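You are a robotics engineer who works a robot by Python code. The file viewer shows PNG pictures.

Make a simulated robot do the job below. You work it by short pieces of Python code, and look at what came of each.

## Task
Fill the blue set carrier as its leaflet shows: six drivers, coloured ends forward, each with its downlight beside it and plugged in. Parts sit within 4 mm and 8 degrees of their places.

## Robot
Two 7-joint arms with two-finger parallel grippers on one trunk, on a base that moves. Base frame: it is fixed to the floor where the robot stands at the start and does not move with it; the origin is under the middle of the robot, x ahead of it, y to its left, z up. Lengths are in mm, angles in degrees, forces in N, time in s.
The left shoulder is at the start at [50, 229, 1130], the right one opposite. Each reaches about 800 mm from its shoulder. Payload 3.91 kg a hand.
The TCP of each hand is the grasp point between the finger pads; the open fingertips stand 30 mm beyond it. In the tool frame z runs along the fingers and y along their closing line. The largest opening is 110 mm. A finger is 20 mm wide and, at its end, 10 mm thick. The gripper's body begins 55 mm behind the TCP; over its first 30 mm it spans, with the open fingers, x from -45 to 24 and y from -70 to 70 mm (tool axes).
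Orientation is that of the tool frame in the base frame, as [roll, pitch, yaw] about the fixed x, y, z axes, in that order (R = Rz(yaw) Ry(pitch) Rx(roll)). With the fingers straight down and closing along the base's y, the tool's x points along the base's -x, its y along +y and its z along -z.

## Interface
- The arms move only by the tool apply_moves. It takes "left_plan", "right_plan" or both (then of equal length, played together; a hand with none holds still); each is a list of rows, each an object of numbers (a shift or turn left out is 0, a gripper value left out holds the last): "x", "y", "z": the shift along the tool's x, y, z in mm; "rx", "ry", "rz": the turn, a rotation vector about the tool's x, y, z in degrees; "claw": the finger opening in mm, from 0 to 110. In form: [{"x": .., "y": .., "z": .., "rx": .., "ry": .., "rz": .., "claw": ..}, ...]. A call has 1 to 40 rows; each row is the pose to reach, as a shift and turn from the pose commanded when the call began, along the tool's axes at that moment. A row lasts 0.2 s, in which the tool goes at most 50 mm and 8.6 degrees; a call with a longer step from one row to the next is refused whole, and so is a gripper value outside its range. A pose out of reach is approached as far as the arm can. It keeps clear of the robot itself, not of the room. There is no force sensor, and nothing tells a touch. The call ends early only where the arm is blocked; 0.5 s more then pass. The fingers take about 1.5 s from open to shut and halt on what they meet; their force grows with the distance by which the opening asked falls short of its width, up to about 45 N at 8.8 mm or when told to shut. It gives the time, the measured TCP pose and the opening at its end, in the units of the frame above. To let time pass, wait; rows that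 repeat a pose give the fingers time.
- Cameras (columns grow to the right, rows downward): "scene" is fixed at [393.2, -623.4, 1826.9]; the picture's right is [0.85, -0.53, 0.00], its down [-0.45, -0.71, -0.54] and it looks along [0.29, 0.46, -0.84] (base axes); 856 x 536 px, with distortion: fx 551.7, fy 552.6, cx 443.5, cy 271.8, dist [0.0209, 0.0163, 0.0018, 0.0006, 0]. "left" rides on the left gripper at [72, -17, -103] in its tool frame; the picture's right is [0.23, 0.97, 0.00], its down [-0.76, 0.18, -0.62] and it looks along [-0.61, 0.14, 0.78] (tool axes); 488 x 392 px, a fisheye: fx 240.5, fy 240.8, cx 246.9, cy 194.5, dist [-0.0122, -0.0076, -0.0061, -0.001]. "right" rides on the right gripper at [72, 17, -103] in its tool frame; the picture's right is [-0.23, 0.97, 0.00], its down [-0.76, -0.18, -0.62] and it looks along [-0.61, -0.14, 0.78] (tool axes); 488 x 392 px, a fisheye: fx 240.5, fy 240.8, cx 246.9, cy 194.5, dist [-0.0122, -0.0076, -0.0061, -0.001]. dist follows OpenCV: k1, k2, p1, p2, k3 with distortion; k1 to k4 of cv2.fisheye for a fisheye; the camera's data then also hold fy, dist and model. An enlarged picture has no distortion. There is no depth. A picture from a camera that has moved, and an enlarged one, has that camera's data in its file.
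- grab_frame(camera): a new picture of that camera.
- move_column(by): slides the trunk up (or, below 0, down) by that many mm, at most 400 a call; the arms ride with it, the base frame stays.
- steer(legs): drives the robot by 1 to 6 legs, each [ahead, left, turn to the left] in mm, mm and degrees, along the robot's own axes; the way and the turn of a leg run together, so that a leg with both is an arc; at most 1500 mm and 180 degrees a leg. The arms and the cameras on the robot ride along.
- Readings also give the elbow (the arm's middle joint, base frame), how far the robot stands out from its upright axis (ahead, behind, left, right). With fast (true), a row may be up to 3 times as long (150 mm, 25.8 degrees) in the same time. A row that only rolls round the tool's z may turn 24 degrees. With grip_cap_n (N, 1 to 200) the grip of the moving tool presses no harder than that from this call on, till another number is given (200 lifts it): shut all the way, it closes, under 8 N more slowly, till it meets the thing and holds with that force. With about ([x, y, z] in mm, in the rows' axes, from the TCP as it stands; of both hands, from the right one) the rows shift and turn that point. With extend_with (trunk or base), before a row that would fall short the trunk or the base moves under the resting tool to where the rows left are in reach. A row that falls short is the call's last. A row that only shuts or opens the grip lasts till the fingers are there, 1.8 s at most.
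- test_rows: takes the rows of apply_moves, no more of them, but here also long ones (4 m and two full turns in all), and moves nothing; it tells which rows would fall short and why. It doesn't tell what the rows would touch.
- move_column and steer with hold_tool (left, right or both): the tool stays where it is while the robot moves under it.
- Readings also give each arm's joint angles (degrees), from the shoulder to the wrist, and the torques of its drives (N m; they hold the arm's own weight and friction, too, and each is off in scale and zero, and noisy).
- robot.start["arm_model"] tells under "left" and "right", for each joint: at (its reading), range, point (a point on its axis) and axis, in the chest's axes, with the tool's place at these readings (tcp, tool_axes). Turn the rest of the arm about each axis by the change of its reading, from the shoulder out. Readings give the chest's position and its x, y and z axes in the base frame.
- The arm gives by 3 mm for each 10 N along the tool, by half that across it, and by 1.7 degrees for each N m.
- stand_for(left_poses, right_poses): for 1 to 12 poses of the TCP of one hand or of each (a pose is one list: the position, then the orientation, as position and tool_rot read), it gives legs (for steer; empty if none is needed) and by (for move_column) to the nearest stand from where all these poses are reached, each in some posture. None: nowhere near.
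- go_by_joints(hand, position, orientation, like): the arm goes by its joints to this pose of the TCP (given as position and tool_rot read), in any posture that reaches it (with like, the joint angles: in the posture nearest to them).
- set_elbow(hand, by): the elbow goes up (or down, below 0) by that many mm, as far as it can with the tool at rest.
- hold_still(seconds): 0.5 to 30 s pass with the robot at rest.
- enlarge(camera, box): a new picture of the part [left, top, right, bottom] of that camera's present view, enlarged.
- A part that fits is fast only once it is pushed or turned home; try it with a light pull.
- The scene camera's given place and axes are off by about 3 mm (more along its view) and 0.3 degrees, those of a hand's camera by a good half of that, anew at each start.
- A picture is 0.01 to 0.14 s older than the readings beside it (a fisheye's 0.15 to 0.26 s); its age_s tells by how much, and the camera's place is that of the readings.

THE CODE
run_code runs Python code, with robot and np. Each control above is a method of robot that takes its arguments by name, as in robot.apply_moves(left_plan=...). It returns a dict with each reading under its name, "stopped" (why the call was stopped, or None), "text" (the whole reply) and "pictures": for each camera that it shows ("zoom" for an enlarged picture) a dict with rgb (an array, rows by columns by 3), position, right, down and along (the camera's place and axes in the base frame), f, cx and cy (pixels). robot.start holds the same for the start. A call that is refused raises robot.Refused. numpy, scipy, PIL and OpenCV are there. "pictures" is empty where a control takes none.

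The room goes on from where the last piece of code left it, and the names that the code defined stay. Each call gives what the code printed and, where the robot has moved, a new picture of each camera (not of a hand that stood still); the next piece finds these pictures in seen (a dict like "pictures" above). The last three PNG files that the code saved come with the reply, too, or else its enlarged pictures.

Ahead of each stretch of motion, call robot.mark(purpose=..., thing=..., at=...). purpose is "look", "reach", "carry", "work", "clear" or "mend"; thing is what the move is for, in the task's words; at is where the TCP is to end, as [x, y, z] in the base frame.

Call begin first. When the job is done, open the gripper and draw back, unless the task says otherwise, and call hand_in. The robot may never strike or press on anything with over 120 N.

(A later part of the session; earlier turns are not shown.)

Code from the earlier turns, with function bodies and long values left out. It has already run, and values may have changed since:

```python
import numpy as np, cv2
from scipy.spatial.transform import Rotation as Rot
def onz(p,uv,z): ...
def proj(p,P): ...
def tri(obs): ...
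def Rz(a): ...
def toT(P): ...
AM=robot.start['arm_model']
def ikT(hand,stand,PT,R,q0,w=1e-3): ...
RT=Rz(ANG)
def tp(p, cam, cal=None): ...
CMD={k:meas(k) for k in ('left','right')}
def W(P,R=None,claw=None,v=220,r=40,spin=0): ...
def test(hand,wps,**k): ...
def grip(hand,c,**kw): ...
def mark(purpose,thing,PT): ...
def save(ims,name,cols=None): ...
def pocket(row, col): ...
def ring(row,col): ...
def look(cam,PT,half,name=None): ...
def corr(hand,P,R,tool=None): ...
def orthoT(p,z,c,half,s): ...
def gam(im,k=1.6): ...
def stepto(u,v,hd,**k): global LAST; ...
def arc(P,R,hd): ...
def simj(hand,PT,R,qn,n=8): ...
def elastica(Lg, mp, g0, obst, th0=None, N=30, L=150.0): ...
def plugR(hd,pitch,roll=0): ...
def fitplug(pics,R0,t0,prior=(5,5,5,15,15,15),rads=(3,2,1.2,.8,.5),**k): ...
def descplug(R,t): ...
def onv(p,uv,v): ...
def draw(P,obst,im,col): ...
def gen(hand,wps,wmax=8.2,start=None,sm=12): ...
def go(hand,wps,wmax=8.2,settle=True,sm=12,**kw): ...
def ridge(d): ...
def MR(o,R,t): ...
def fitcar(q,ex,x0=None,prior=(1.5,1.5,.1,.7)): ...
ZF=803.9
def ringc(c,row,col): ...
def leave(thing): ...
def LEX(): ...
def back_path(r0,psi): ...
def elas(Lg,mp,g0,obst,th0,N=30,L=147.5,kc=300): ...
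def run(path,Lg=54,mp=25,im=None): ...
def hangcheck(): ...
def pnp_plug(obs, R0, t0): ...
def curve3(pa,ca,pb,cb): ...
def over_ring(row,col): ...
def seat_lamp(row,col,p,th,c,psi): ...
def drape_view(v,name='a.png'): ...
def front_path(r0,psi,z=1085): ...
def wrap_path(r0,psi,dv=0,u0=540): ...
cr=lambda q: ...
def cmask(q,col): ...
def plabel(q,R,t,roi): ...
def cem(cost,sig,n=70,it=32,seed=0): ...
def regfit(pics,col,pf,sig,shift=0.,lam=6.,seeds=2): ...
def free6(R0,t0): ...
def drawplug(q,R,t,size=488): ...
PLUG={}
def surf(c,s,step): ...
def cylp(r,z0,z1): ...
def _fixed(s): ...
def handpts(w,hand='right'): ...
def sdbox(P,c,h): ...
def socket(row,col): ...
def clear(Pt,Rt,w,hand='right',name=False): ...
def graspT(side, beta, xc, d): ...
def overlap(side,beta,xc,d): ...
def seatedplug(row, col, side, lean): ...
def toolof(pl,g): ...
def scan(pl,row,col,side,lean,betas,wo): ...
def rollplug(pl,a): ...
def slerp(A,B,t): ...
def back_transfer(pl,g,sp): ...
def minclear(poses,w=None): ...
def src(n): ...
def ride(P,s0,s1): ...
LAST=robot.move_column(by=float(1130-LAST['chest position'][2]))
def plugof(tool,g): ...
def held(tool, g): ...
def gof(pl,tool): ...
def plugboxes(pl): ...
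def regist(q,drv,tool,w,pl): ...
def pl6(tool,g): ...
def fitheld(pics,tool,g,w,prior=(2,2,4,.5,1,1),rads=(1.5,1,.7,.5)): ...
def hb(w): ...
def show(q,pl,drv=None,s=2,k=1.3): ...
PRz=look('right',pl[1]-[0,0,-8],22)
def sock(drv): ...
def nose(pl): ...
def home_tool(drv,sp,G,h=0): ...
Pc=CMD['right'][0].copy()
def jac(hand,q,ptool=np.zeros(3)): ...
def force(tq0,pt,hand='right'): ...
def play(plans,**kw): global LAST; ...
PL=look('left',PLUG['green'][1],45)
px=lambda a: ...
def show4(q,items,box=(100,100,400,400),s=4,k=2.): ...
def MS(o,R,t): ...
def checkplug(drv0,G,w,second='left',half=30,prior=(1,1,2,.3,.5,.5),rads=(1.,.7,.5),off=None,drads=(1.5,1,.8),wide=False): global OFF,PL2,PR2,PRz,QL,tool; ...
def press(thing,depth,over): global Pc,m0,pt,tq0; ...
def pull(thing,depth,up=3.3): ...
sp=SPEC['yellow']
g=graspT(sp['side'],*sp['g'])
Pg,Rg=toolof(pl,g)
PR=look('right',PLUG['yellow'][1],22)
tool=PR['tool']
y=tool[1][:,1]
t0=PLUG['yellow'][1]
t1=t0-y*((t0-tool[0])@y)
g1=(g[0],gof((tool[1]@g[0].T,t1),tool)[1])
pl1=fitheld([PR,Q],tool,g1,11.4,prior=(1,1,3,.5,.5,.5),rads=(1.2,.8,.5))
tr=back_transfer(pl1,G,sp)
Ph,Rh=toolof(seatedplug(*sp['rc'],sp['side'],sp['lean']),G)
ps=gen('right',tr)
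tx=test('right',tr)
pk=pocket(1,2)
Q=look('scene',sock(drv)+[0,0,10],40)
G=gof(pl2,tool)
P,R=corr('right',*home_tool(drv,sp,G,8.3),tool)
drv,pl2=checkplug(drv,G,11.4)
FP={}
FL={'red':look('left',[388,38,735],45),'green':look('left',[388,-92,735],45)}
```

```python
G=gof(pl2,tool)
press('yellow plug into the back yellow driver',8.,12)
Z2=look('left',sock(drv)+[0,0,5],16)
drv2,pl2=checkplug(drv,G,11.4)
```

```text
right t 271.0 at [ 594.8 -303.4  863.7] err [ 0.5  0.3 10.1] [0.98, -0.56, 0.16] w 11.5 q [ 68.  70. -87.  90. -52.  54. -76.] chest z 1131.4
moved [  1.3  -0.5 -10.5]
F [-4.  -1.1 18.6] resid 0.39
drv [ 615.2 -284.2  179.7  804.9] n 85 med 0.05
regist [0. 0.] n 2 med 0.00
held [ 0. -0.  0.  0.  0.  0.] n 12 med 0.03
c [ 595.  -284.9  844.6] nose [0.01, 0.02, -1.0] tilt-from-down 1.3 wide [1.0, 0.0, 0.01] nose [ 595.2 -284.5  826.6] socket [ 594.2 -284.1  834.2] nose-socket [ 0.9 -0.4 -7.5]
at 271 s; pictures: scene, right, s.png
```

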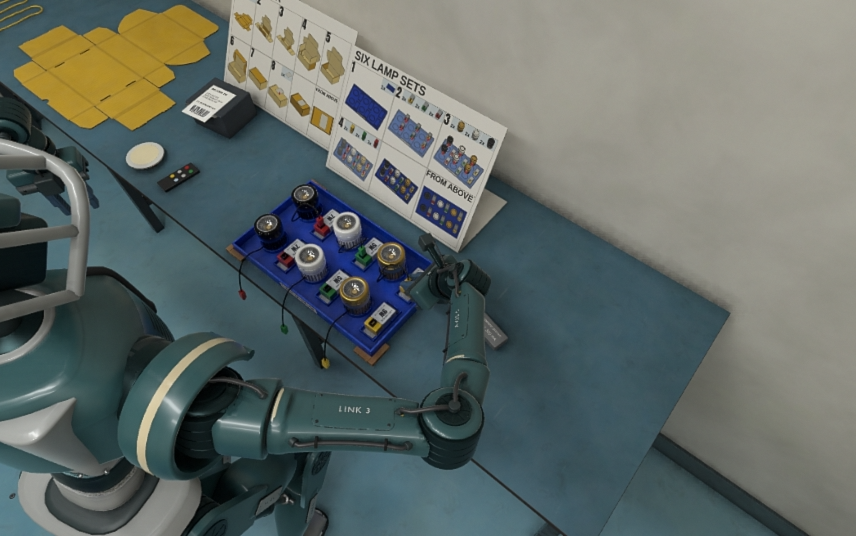

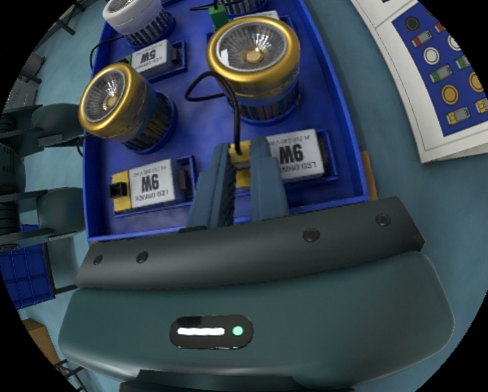

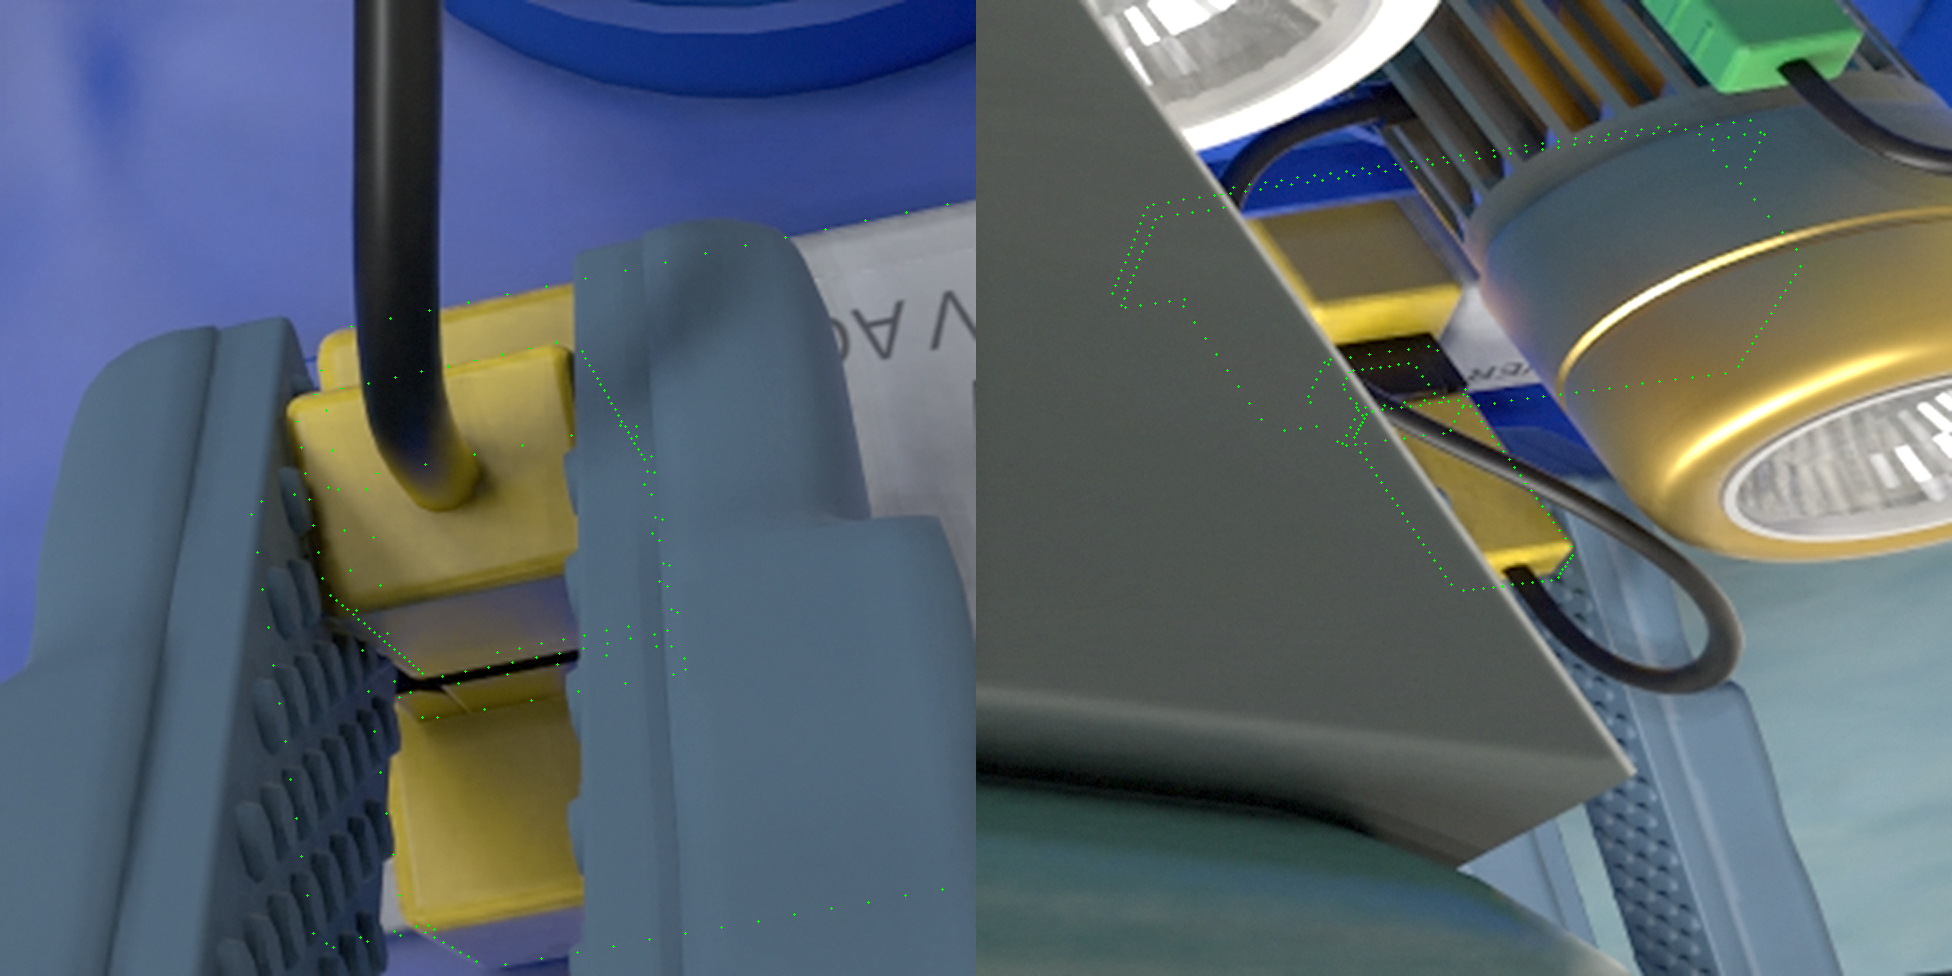

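```python
pull('yellow plug',9.5)
drv3,pl3=checkplug((drv2[0],drv2[1]+[0,0,2.5]),G,11.4)
# front plugs: first guess from two views
def cen(q,col):
    m=cmask(q,col)>.5;n,l,st,ce=cv2.connectedComponentsWithStats(m.astype(np.uint8));i=1+st[1:,4].argmax();return ce[i]
FPL={}
for c in ('red','green'):
    X,e=tri([(FP[c],cen(FP[c],c)),(FL[c],cen(FL[c],c))]);print(c,X,e);FPL[c]=X
print(onz(FP['yellow'],cen(FP['yellow'],'yellow'),np.mean([FPL[c][2] for c in FPL])))
```

```text
right t 272.1 at [ 593.7 -302.4  866.2] err [-0.6  1.3 -1.2] [-0.02, -0.05, 0.25] w 11.5 q [ 69.  71. -87.  91. -54.  55. -74.] chest z 1130.6
moved [ 0.2  0.6 -8. ]
F [ 0.3  0.3 -0.7] resid 0.16
drv [ 614.8 -283.   179.9  806.1] n 85 med 0.05
regist [0. 0.] n 2 med 0.00
held [ 0.1 -0.3  0.2  0.   0.   0. ] n 14 med 0.03
c [ 594.6 -284.3  846.8] nose [0.0, 0.0, -1.0] tilt-from-down 0.3 wide [1.0, 0.01, 0.0] nose [ 594.7 -284.2  828.8] socket [ 593.8 -283.   835.4] nose-socket [ 0.9 -1.2 -6.6]
red [382.8  42.9 726.5] [0.47, 0.47]
green [382.3 -98.1 726.1] [0.48, 0.48]
[ 381.8 -227.4  726.3]
at 272 s; pictures: scene, right, s.png
```

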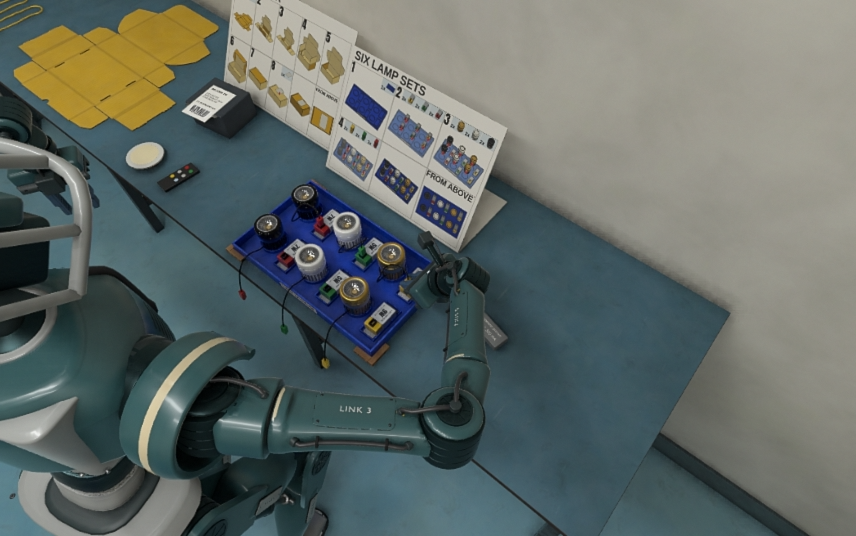

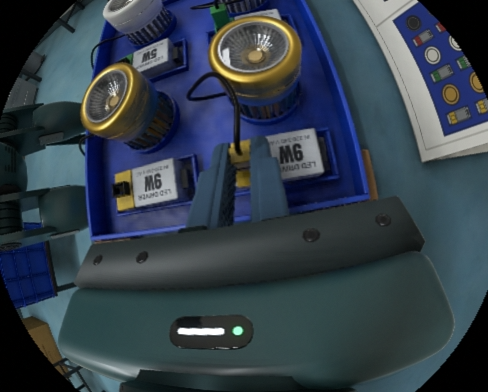

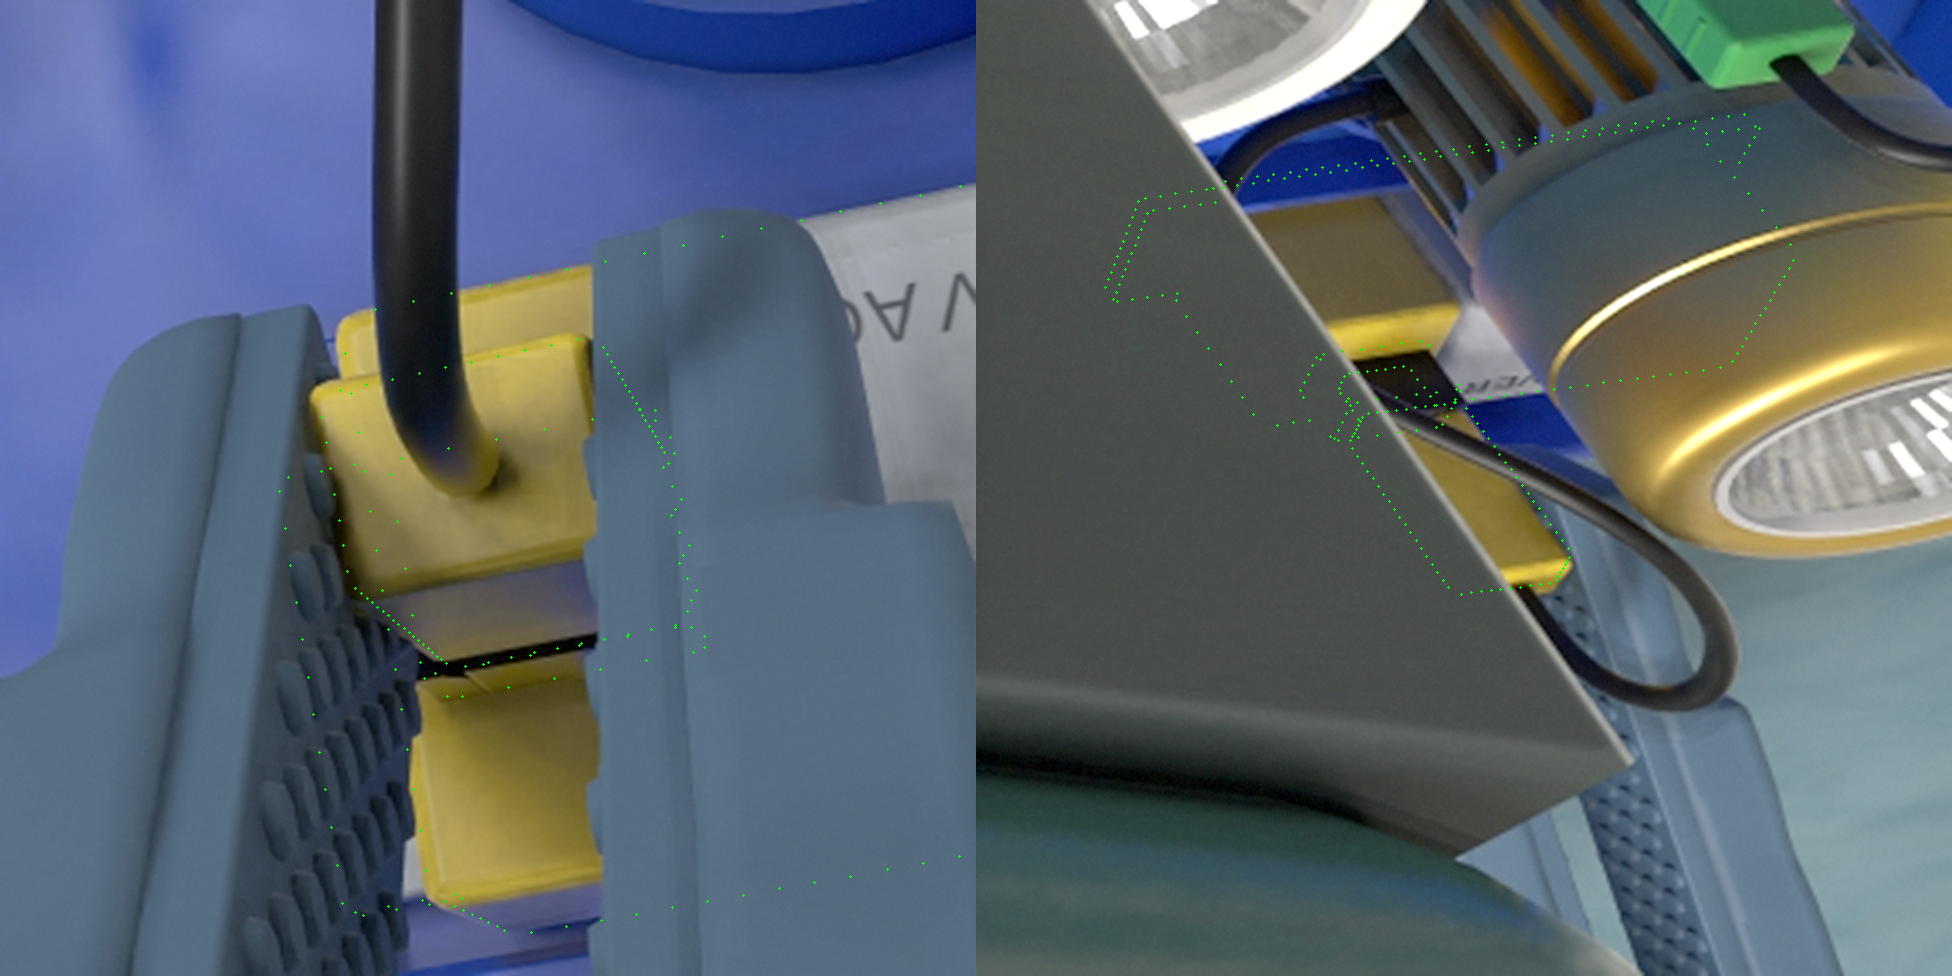

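```python
R0=np.c_[[0,0,-1.],[0,-1,0],[-1,0,0]];R0=Rot.from_euler('y',8,degrees=True).as_matrix()@R0;print(R0[:,0])
FRONT={};ims=[]
for c in ('red','green'):
    R_,t_,x,f,ts=regfit([FP[c],FL[c]],c,free6(R0,FPL[c]+[0,0,1.]),[1.5,1.5,1.5,6,6,6],shift=1.,lam=2,seeds=1)
    FRONT[c]=(R_,t_);print(c,descplug(R_,t_),x.round(1));ims+=[drawplug(FP[c],R_,ts[0],330),drawplug(FL[c],R_,ts[1],330)]
c='yellow';t0=onz(FP[c],cen(FP[c],c),726.3)+[0,0,1.5]
R_,t_,x,f,ts=regfit([FP[c]],c,free6(FRONT['green'][0],t0),[1,1,.7,4,4,4],lam=2,seeds=1)
FRONT[c]=(R_,t_);print(c,descplug(R_,t_),x.round(1));ims+=[drawplug(FP[c],R_,t_,330)]
save(ims,'s.png',5)
```

```text
[-0.1  0.  -1. ]
red c [382.5  43.1 727.6] nose [-0.16, 0.01, -0.99] tilt-from-down 9.4 wide [-0.06, -1.0, -0.0] [-0.3  0.2  0.2  3.3 -1.4 -0.6  0.8  0. ]
green c [382.6 -96.4 724.3] nose [-0.16, 0.02, -0.99] tilt-from-down 9.1 wide [0.07, -1.0, -0.03] [ 0.3  1.7 -2.8 -4.4 -1.  -1.  -1.4 -0.9]
yellow c [ 382.  -227.6  727.7] nose [-0.15, 0.01, -0.99] tilt-from-down 8.6 wide [0.1, -0.99, -0.02] [ 0.2 -0.2 -0.1 -1.3  0.4  0.6]
at 272 s; pictures: s.png
```

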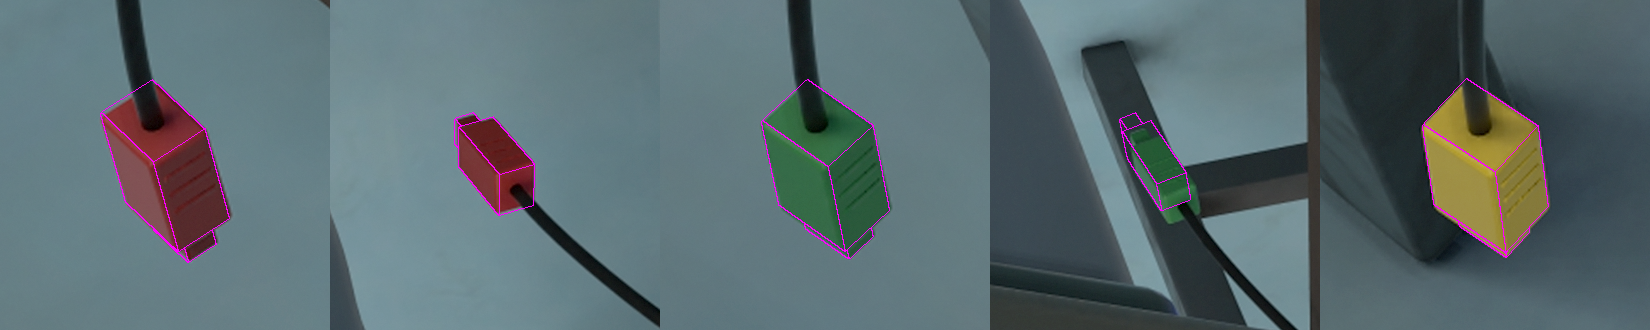

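```python
Rr,tt=FRONT['green'];o=FP['green']['position'];FRONT['green']=(Rr,o+(tt-o)*(727.5-o[2])/(tt[2]-o[2]));print(FRONT['green'][1])
COL={'red':0,'green':1,'yellow':2}
def spf(c): return dict(rc=(0,COL[c]),side=[0,0,1],lean=[0,-1,0])
for gg in [(18,-3,4),(18,-1,4),(15,-1,4),(12,-1,4),(15,0,4),(22,-1,4)]:
    g_=graspT([0,0,1],*gg);s_=spf('green')
    print(gg,clear(*toolof(FRONT['green'],g_),26,name=True),clear(*toolof(seatedplug(*s_['rc'],s_['side'],s_['lean']),g_),11.4,name=True),clear(*toolof(seatedplug(*s_['rc'],s_['side'],s_['lean']),g_),20,name=True),overlap([0,0,1],*gg))
def front_transfer(pl,g,sp):
    Rh,th=seatedplug(*sp['rc'],sp['side'],sp['lean']);R0,t0=pl;v0=t0[1];vs=th[1]
    L=[(np.array([t0[0]-6,v0,t0[2]+40]),0.,130),(np.array([380,v0-4,825]),.1,150),(np.array([405,v0-18,868]),.4,150),(np.array([450,.3*v0+.7*vs,884]),.8,130),(th+[-2,0,33],1.,90),(th+[0,0,19],1.,50)]
    return [W(*toolof((slerp(R0,Rh,f),t),g),v=v) for t,f,v in L]
def front_reach(P0,R0,Pg,Rg,first):
    Ppre=Pg-Rg[:,2]*32
    return first+[W([Pg[0]+40,.6*Pg[1]+.4*P0[1],935],slerp(R0,Rg,.65),26),W([Pg[0]-12,Pg[1],865],Rg,26),W(Ppre,Rg,26,v=160)]
g=graspT([0,0,1],16,-1,4);R=CMD['right'][1];P0=Pc-[0,0,9]
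start=[W(P0,R,0,v=25),W(P0,R,20)]
sp=spf('yellow');pl=FRONT['yellow'];Pg,Rg=toolof(pl,g);print(Pg,Rg)
wp=front_reach(P0,R,Pg,Rg,[W(P0+[0,-15,32],None,22,v=120),W(P0+[-30,-10,78],slerp(R,Rg,.15),26)])
ps=gen('right',start+wp);print([(float(a),b) for a,b in [clear(p,r_,max(c,11.4),name=True) for p,r_,c in ps]]);test('right',start+wp)
tr=front_transfer(pl,g,sp);ps=gen('right',tr,start=(Pg,Rg));print([(float(a),b) for a,b in [clear(p,r_,11.4,name=True) for p,r_,c in ps]])
Ph,Rh=toolof(seatedplug(*sp['rc'],sp['side'],sp['lean']),g)
test('right',start+wp+[W(Pg,Rg,v=60)]+tr+[W(Ph-[0,0,12],Rh)])
```

```text
[382.  -98.2 727.5]
(18, -3, 4) (np.float64(13.2), 'table') (np.float64(7.6), 'sock01') (np.float64(8.1), 'sock01') (np.float64(100.25), array([-5.4,  0. ,  0.2]))
(18, -1, 4) (np.float64(11.5), 'table') (np.float64(5.7), 'sock01') (np.float64(6.4), 'sock01') (np.float64(118.25), array([-4.4,  0. ,  0.2]))
(15, -1, 4) (np.float64(9.6), 'table') (np.float64(6.1), 'sock01') (np.float64(6.8), 'sock01') (np.float64(117.75), array([-4.4,  0. ,  0.1]))
(12, -1, 4) (np.float64(4.5), 'lamp01') (np.float64(6.6), 'sock01') (np.float64(7.1), 'sock01') (np.float64(117.75), array([-4.4,  0. ,  0.1]))
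(15, 0, 4) (np.float64(8.6), 'table') (np.float64(5.2), 'sock01') (np.float64(5.9), 'sock01') (np.float64(126.75), array([-3.9,  0. ,  0.1]))
(22, -1, 4) (np.float64(15.4), 'table') (np.float64(5.0), 'sock01') (np.float64(5.7), 'sock01') (np.float64(119.0), array([-4.3,  0. ,  0.2]))
[ 378.8 -228.5  754.5] [[ 1.   0.1  0.1]
 [ 0.1 -1.   0. ]
 [ 0.1 -0.  -1. ]]
[(3.9, 'sock12'), (2.6, 'sock12'), (9.1, 'sock12'), (30.0, 'sock12'), (48.3, 'lamp12'), (63.9, 'lamp12'), (56.9, 'lamp02'), (48.2, 'lamp02'), (45.6, 'lamp02'), (44.9, 'lamp02'), (47.6, 'lamp02'), (53.4, 'lamp02'), (57.5, 'tray'), (45.8, 'tray'), (43.7, 'tray'), (33.6, 'table'), (16.5, 'table'), (14.1, 'table'), (14.4, 'table')]
19 rows: right hand would fall short: row 12, 13, 14, 15, 16, 17, 18 (row 12: joint 4 at its end (1 is at the shoulder); short by 17.0 mm and 5.0 degrees; another posture of the arm reaches the last pose; with extend_with the robot looks for a place from which the rows are in reach)
[(13.8, 'table'), (15.4, 'table'), (12.6, 'table'), (16.7, 'table'), (32.3, 'table'), (30.0, 'tray'), (36.1, 'tray'), (41.3, 'tray'), (41.9, 'tray'), (34.8, 'lamp02'), (29.7, 'lamp02'), (26.0, 'lamp02'), (23.8, 'lamp02'), (24.4, 'lamp02'), (24.2, 'lamp02'), (24.2, 'lamp02')]
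37 rows: right hand would fall short: row 12, 13, 14, 15, 16, 17, 25, 26, 27 (row 12: joint 4 at its end (1 is at the shoulder); short by 22.0 mm and 7.0 degrees; another posture of the arm reaches the last pose; with extend_with the robot looks for a place from which the rows are in reach)
at 272 s; pictures: scene
```

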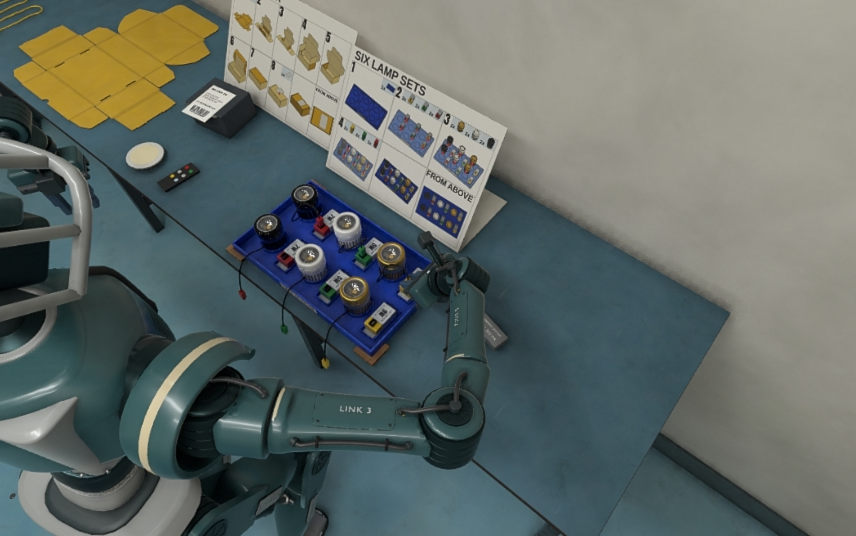

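```python
lo,hi=np.array(AM['right']['range']).T;print(lo,hi)
def fullpath(order,g):
    Pq,Rq=Pc-[0,0,9],CMD['right'][1];L=[]
    for c in order:
        sp=spf(c);pl=FRONT[c];Pg,Rg=toolof(pl,g)
        wp=front_reach(Pq,Rq,Pg,Rg,[W(Pq+[-30,-10,78],slerp(Rq,Rg,.15),26)])+[W(Pg,Rg)]+front_transfer(pl,g,sp)
        Pq,Rq=toolof(seatedplug(*sp['rc'],sp['side'],sp['lean']),g);L+=[(c,w['P'],w['R']) for w in wp]+[(c,Pq,Rq)]
    return L
g=graspT([0,0,1],18,-1,4)
L=fullpath(['yellow','green','red'],g)[1:]
q00=np.array(LAST['right_joint angles'])
for st in [(60,-130,15,1130),(60,-130,15,1200),(60,-130,15,1260),(10,-143,15,1130),(-20,-150,15,1130),(0,-100,15,1130),(20,-80,10,1130),(-40,-157,15,1130)]:
    q=q00.copy();res={}
    for c,P_,R_ in L:
        q,e=ikT('right',st,P_,RT@R_,q,w=.02);m=np.minimum(q-lo,hi-q);k=m.argmin()
        r=res.setdefault(c,[99,0,0,999]);r[2]=max(r[2],e);r[3]=min(r[3],q[3])
        if m[k]<r[0]: r[0]=m[k];r[1]=k+1
    print(st,{c:[round(float(a)) for a in r] for c,r in res.items()})
```

```text
[ -66.  -23. -147.    2. -164. -115. -172.] [170. 147. 147. 144. 164. 115. 172.]
(60, -130, 15, 1130) {'yellow': [0, 4, 12, 123], 'green': [6, 4, 0, 118], 'red': [14, 4, 0, 89]}
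(60, -130, 15, 1200) {'yellow': [0, 4, 0, 118], 'green': [9, 4, 0, 108], 'red': [14, 6, 0, 79]}
(60, -130, 15, 1260) {'yellow': [6, 4, 0, 111], 'green': [9, 5, 0, 97], 'red': [11, 5, 0, 67]}
(10, -143, 15, 1130) {'yellow': [6, 4, 0, 112], 'green': [17, 4, 0, 107], 'red': [18, 6, 0, 79]}
(-20, -150, 15, 1130) {'yellow': [12, 4, 0, 105], 'green': [22, 6, 0, 99], 'red': [20, 2, 0, 72]}
(0, -100, 15, 1130) {'yellow': [5, 4, 0, 109], 'green': [15, 4, 0, 108], 'red': [17, 6, 0, 88]}
(20, -80, 10, 1130) {'yellow': [4, 4, 0, 109], 'green': [14, 4, 0, 108], 'red': [16, 6, 0, 90]}
(-40, -157, 15, 1130) {'yellow': [17, 4, 0, 100], 'green': [23, 6, 0, 94], 'red': [18, 2, 0, 66]}
at 272 s; pictures: none, as the robot has not moved
```

```python
raw=robot.grab_frame(camera='right')['pictures']['right'];p=tp(raw,'right')
raw=robot.grab_frame(camera='left')['pictures']['left'];p2=tp(raw,'left')
im=orthoT if False else None
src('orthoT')
def floorview(p):
    us,vs=np.meshgrid(np.arange(500,-1300,-4.),np.arange(800,-1200,-4.),indexing='ij');P_=np.c_[us.ravel(),vs.ravel(),np.zeros(us.size)]
    uv=proj(p,P_).reshape(*us.shape,2).astype(np.float32);im=cv2.remap(gam(p['rgb'],1.4),uv[...,0],uv[...,1],cv2.INTER_LINEAR)
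    for st,cl in (((60,-130),(0,255,0)),((-20,-150),(255,0,0))): cv2.circle(im,(int((800-st[1])/4),int((500-st[0])/4)),int(330/4),cl,1)
    return im
save([floorview(p),floorview(p2)],'s.png',2)
```

```text
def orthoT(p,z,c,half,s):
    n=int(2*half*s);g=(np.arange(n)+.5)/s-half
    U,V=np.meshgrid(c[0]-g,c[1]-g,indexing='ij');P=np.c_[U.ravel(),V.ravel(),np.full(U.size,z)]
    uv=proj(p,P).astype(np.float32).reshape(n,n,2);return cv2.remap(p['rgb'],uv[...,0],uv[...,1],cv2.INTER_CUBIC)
at 272 s; pictures: s.png
```

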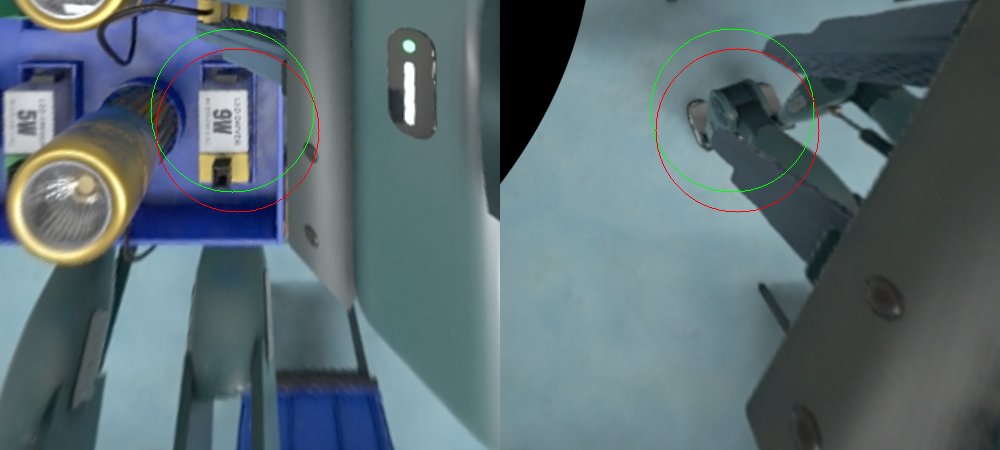

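```python
R=CMD['right'][1];P0=Pc-[0,0,8.5]
mark('work','yellow plug: set the driver back after the pull',P0)
go('right',[W(P0,R,0,v=25)],settle=False,sm=0)
mark('clear','yellow plug',P0+[-10,-10,78]);grip('right',20)
Rg=toolof(FRONT['yellow'],g)[1]
go('right',[W(P0+[0,-15,32],None,22,v=120),W(P0+[-5,-10,78],slerp(R,Rg,.15),26)],settle=False)
mark('reach','yellow plug of the front gold downlight',toolof(FRONT['yellow'],g)[0])
stepto(-20,-150,15)
sp=spf('yellow');pl=FRONT['yellow'];Pg,Rg=toolof(pl,g)
P0,R=CMD['right']
wp=front_reach(P0,R,Pg,Rg,[])
ps=gen('right',wp);print([(float(a),b) for a,b in [clear(p,r_,max(c,11.4),name=True) for p,r_,c in ps]]);test('right',wp)
tr=front_transfer(pl,g,sp);Ph,Rh=toolof(seatedplug(*sp['rc'],sp['side'],sp['lean']),g)
test('right',wp+[W(Pg,Rg,v=60)]+tr+[W(Ph-[0,0,12],Rh)])
Z=look('scene',[560,-160,830],130);save([gam(Z['rgb'],1.3)],'s.png',1)
```

```text
right t 272.6 at [ 593.9 -303.3  865.4] err [-0.4  0.4  0.3] [-0.12, -0.05, 0.15] w 11.5 q [ 69.  71. -87.  91. -54.  55. -74.] chest z 1130.7
right t 273.2 at [ 594.8 -301.   864.9] err [ 0.5  2.7 -0.2] [-0.12, -0.05, 0.15] w 20.0 q [ 69.  71. -87.  91. -54.  54. -74.] chest z 1130.7
right t 274.8 at [ 589.1 -313.8  943.6] err [-0.2 -0.1  0.5] [0.06, 0.17, 0.01] w 26.4 q [ 82.  77. -88. 101. -62.  58. -48.] chest z 1131.0
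[ -20.9 -148.5   15.  1130.6] None [192.6 255.3 996.2] [ 507.6 -333.   943.2]
[(73.7, 'lamp02'), (67.5, 'lamp02'), (62.7, 'lamp02'), (59.9, 'lamp02'), (57.9, 'lamp02'), (58.5, 'lamp02'), (60.8, 'lamp02'), (61.4, 'tray'), (47.8, 'tray'), (44.4, 'tray'), (32.1, 'table'), (16.7, 'table'), (15.1, 'table'), (16.0, 'table')]
14 rows: every row is in reach
32 rows: every row is in reach
at 276 s; pictures: scene, right, left, s.png
```

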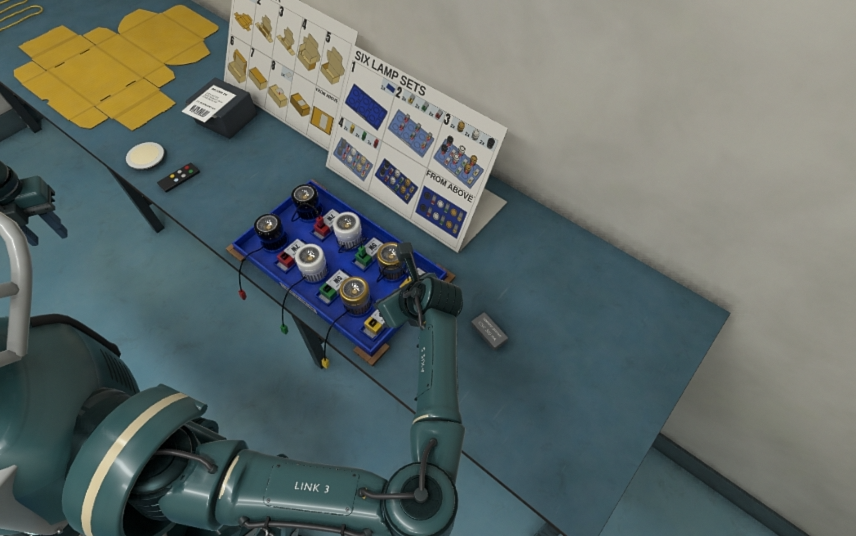

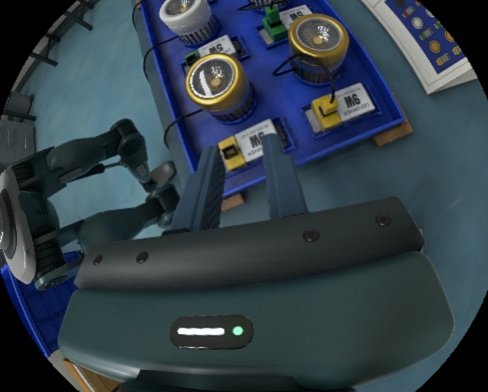

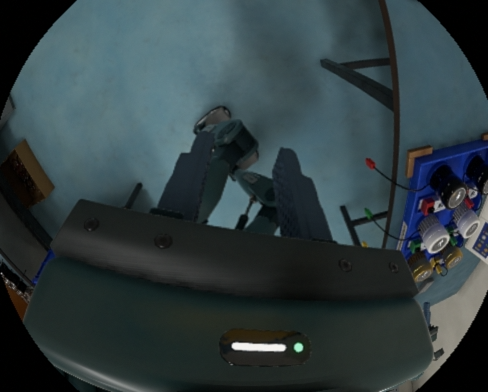

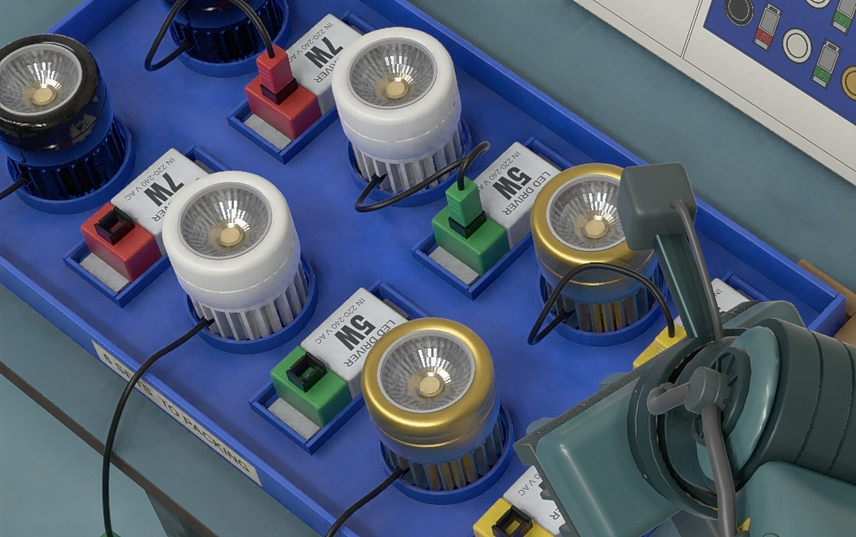

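```python
go('right',wp)
def seeplug(c,pl):
    global PR,Q,PL
    PR=look('right',pl[1],28);Q=look('scene',pl[1],32);PL=look('left',pl[1],40)
    save([drawplug(PR,*pl,size=488),drawplug(Q,*pl),drawplug(PL,*pl,size=488)],'s.png',3)
seeplug('yellow',FRONT['yellow'])
```

```text
right t 279.4 at [ 372.1 -228.6  786.3] err [-0.7  1.2  0.4] [0.27, 0.06, 0.03] w 26.4 q [  72.   50. -103.  124. -125.   73.   90.] chest z 1129.8
at 279 s; pictures: scene, right, s.png
```

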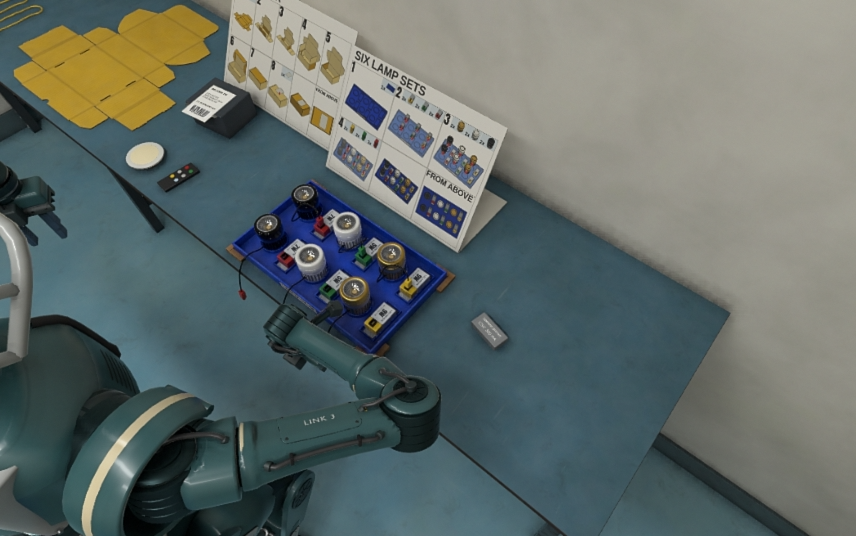

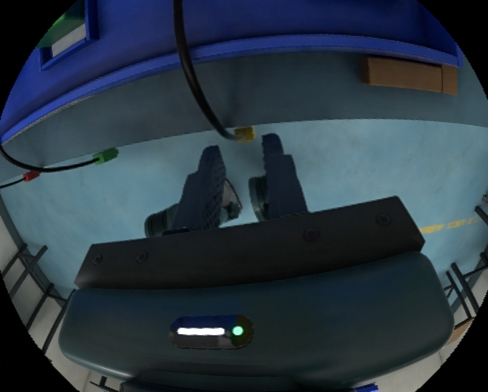

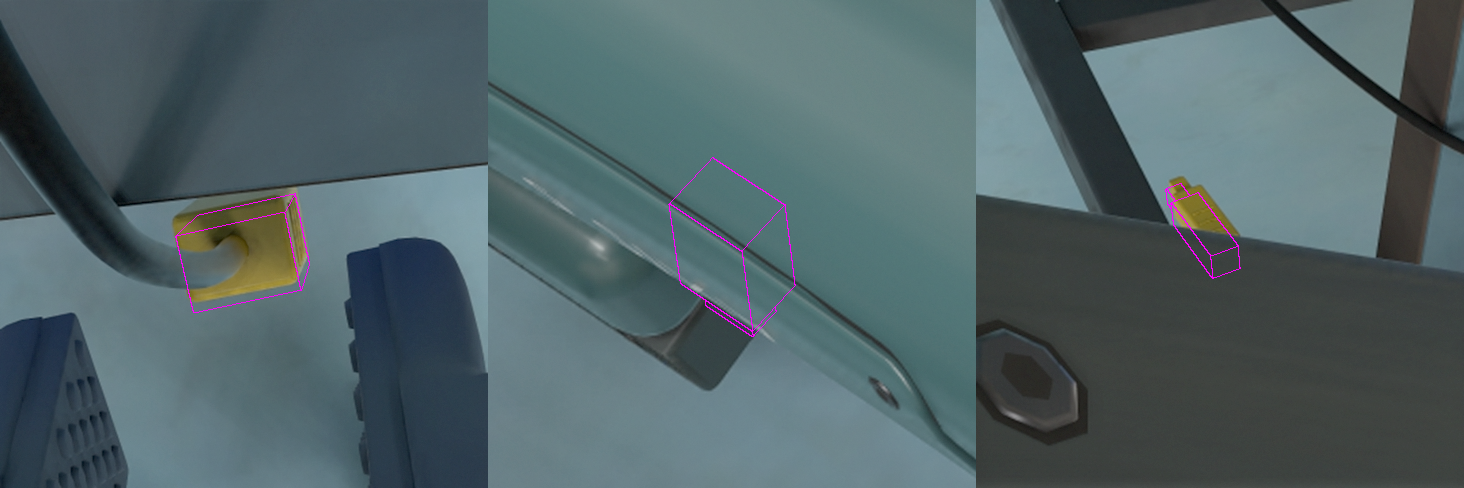

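```python
R_,t_,x,f,ts=regfit([PR,FP['yellow']],'yellow',free6(FRONT['yellow'][0],FRONT['yellow'][1]+[1,.4,-1]),[1.5,1.5,2,3,3,3],shift=.7,lam=2,seeds=1)
print(descplug(R_,t_),x.round(1),ts)
save([drawplug(PR,R_,ts[0]),drawplug(FP['yellow'],R_,ts[1]),drawplug(PL,R_,t_)],'s.png',3)
```

```text
c [ 382.3 -227.3  725.8] nose [-0.17, 0.0, -0.98] tilt-from-down 10.0 wide [0.08, -1.0, -0.02] [-0.7 -0.  -1.   0.9 -1.4  0.  -0.2 -0.3] [array([ 382.3, -227.3,  725.8]), array([ 382.3, -226.9,  725.9])]
at 279 s; pictures: s.png
```

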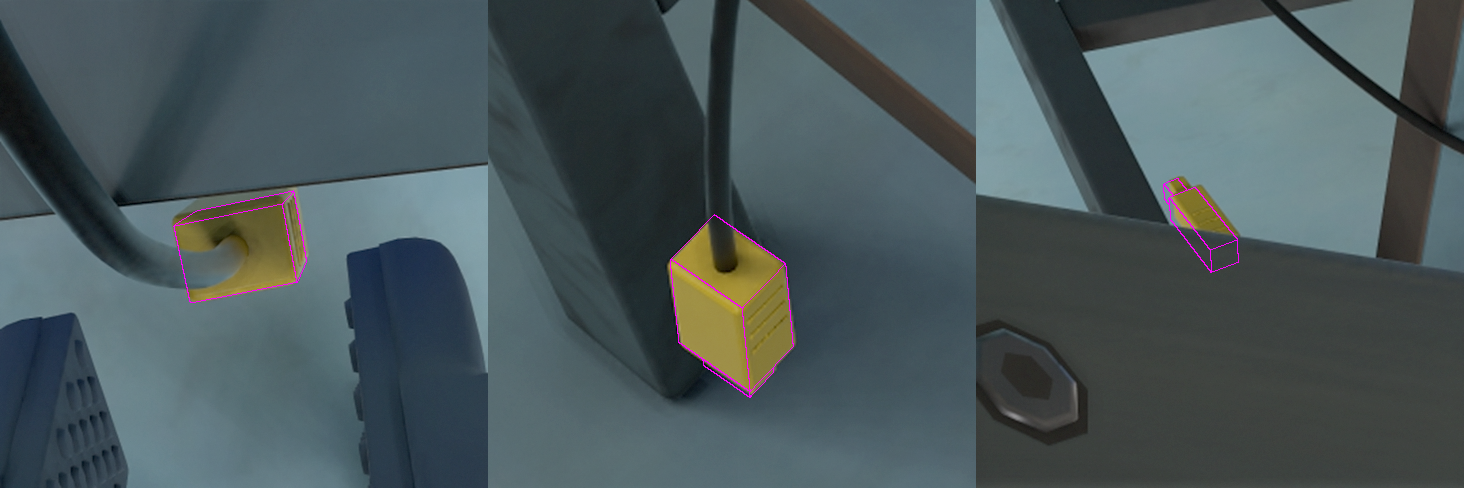

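```python
FRONT['yellow']=(R_,t_+[.3,0,-.2])
def takeplug(c,pl,g):
    global PR,Q,PL,tool,G,pl1
    Pg,Rg=toolof(pl,g);P,R=corr('right',Pg,Rg,PR['tool']);print(clear(Pg,Rg,26,name=True),P-Pg)
    go('right',[W(P,R,24,v=90)])
    grip('right',0)
    PR=look('right',pl[1],22);Q=look('scene',pl[1],32);PL=look('left',pl[1],40)
    tool=PR['tool'];y=tool[1][:,1];t0=pl[1];t1=t0-y*((t0-tool[0])@y)
    G=(g[0],gof((tool[1]@g[0].T,t1),tool)[1]);print(G[1],g[1]);pl1=plugof(tool,G)
    save([drawplug(PR,*pl1,size=488),drawplug(Q,*pl1),drawplug(PL,*pl1)],'s.png',3)
takeplug('yellow',FRONT['yellow'],g)
```

```text
(np.float64(9.2), 'table') [ 0.1 -1.1 -0.7]
right t 280.7 at [ 379.2 -228.9  750.7] err [-0.   0.2 -0.9] [-0.11, -0.38, 0.16] w 24.4 q [  69.   48. -105.  118. -127.   70.   90.] chest z 1132.5
right t 281.5 at [ 379.5 -228.6  751.7] err [0.2 0.5 0.1] [0.05, 0.14, 0.19] w 11.9 q [  69.   48. -105.  117. -126.   70.   89.] chest z 1132.5
[-26.1  -0.    7.9] [-25.7  -0.    8. ]
at 282 s; pictures: scene, right, s.png
```

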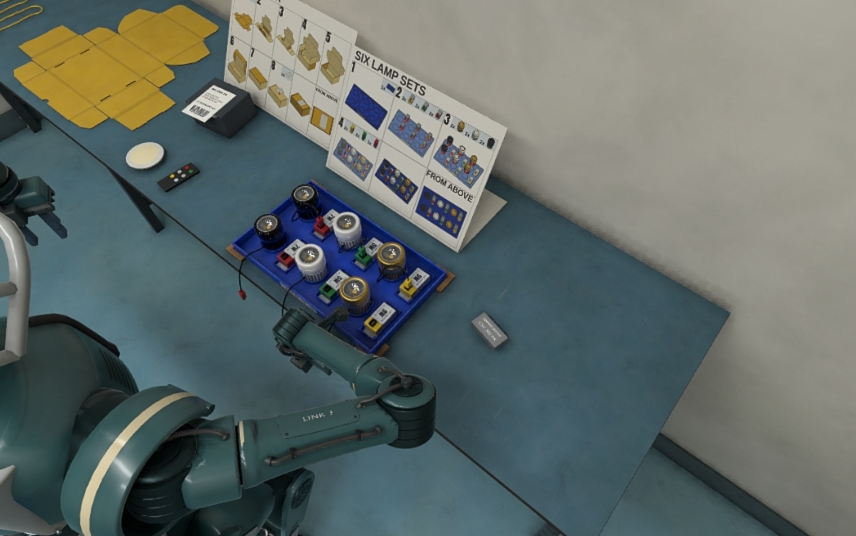

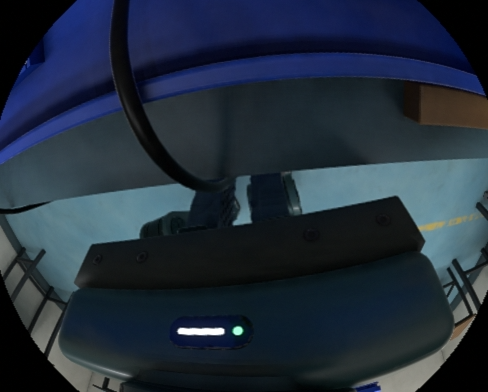

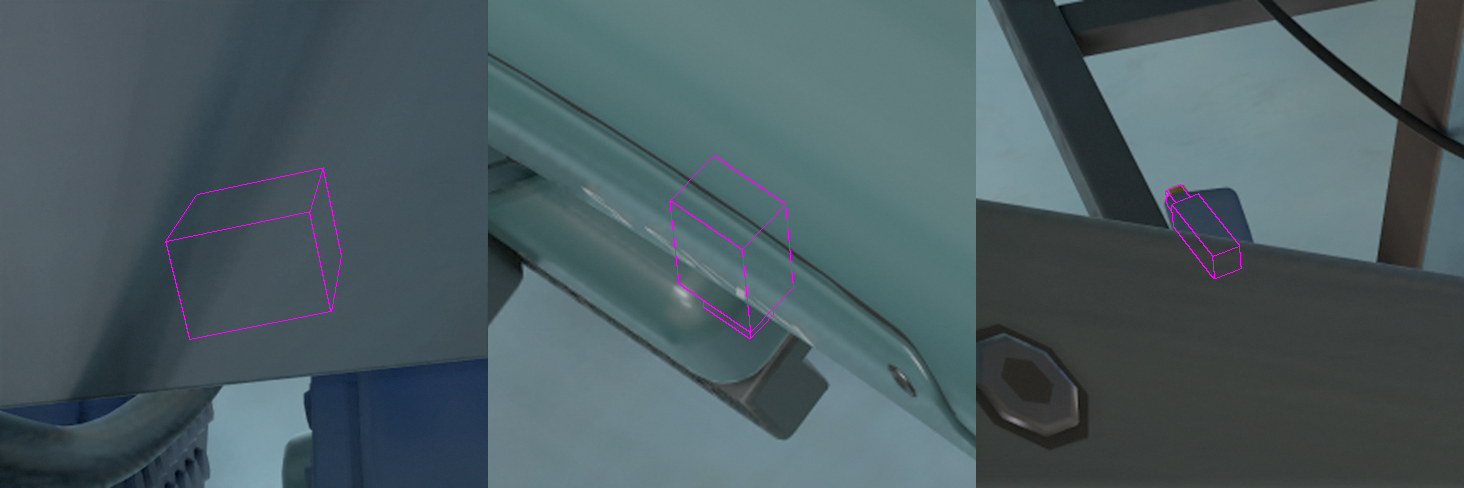

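```python
def carryfront(c):
    global sp,drv,pl2
    sp=spf(c);tr=front_transfer(pl1,G,sp);Ph,Rh=toolof(seatedplug(*sp['rc'],sp['side'],sp['lean']),G)
    ps=gen('right',tr);print(minclear(ps,11.9));tx=test('right',tr);assert 'every row' in tx
    mark('carry',c+' plug into the front '+c+' driver',Ph)
    go('right',tr)
    pk=pocket(*sp['rc']);drv=(Rz(180),np.array([pk[0]+1,pk[1]+.5,ZF+.3]))
    drv,pl2=checkplug(drv,G,11.9,drads=(3,2,1.2,.8),wide=True,prior=(2,2,4,.3,.5,.5),rads=(1.5,1,.7,.5))
    Q=look('scene',sock(drv)+[0,0,10],30);save([show(Q,pl2,drv,s=1),show(PRz,pl2,drv,s=2)],'s2.png',2)
carryfront('yellow')
```

```text
((np.float64(11.9), 'table'), 2, 16)
16 rows: every row is in reach
right t 285.2 at [ 483.8 -292.9  889.4] err [1.2 0.6 0.1] [-0.0, 0.0, -0.2] w 11.9 q [ 86.  65. -96. 106. -83.  67. -37.] chest z 1129.8
drv [ 505.8 -285.   181.4  804.1] n 114 med 0.22
regist [0. 0.] n 2 med 0.00
held [-0.1  0.3 -1.9 -0.   0.   0. ] n 12 med 0.02
c [ 483.2 -284.2  864.3] nose [-0.0, -0.03, -1.0] tilt-from-down 1.9 wide [1.0, -0.0, -0.0] nose [ 483.2 -284.7  846.3] socket [ 484.8 -285.5  833.4] nose-socket [-1.7  0.8 12.9]
at 285 s; pictures: scene, right, s.png, s2.png
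```

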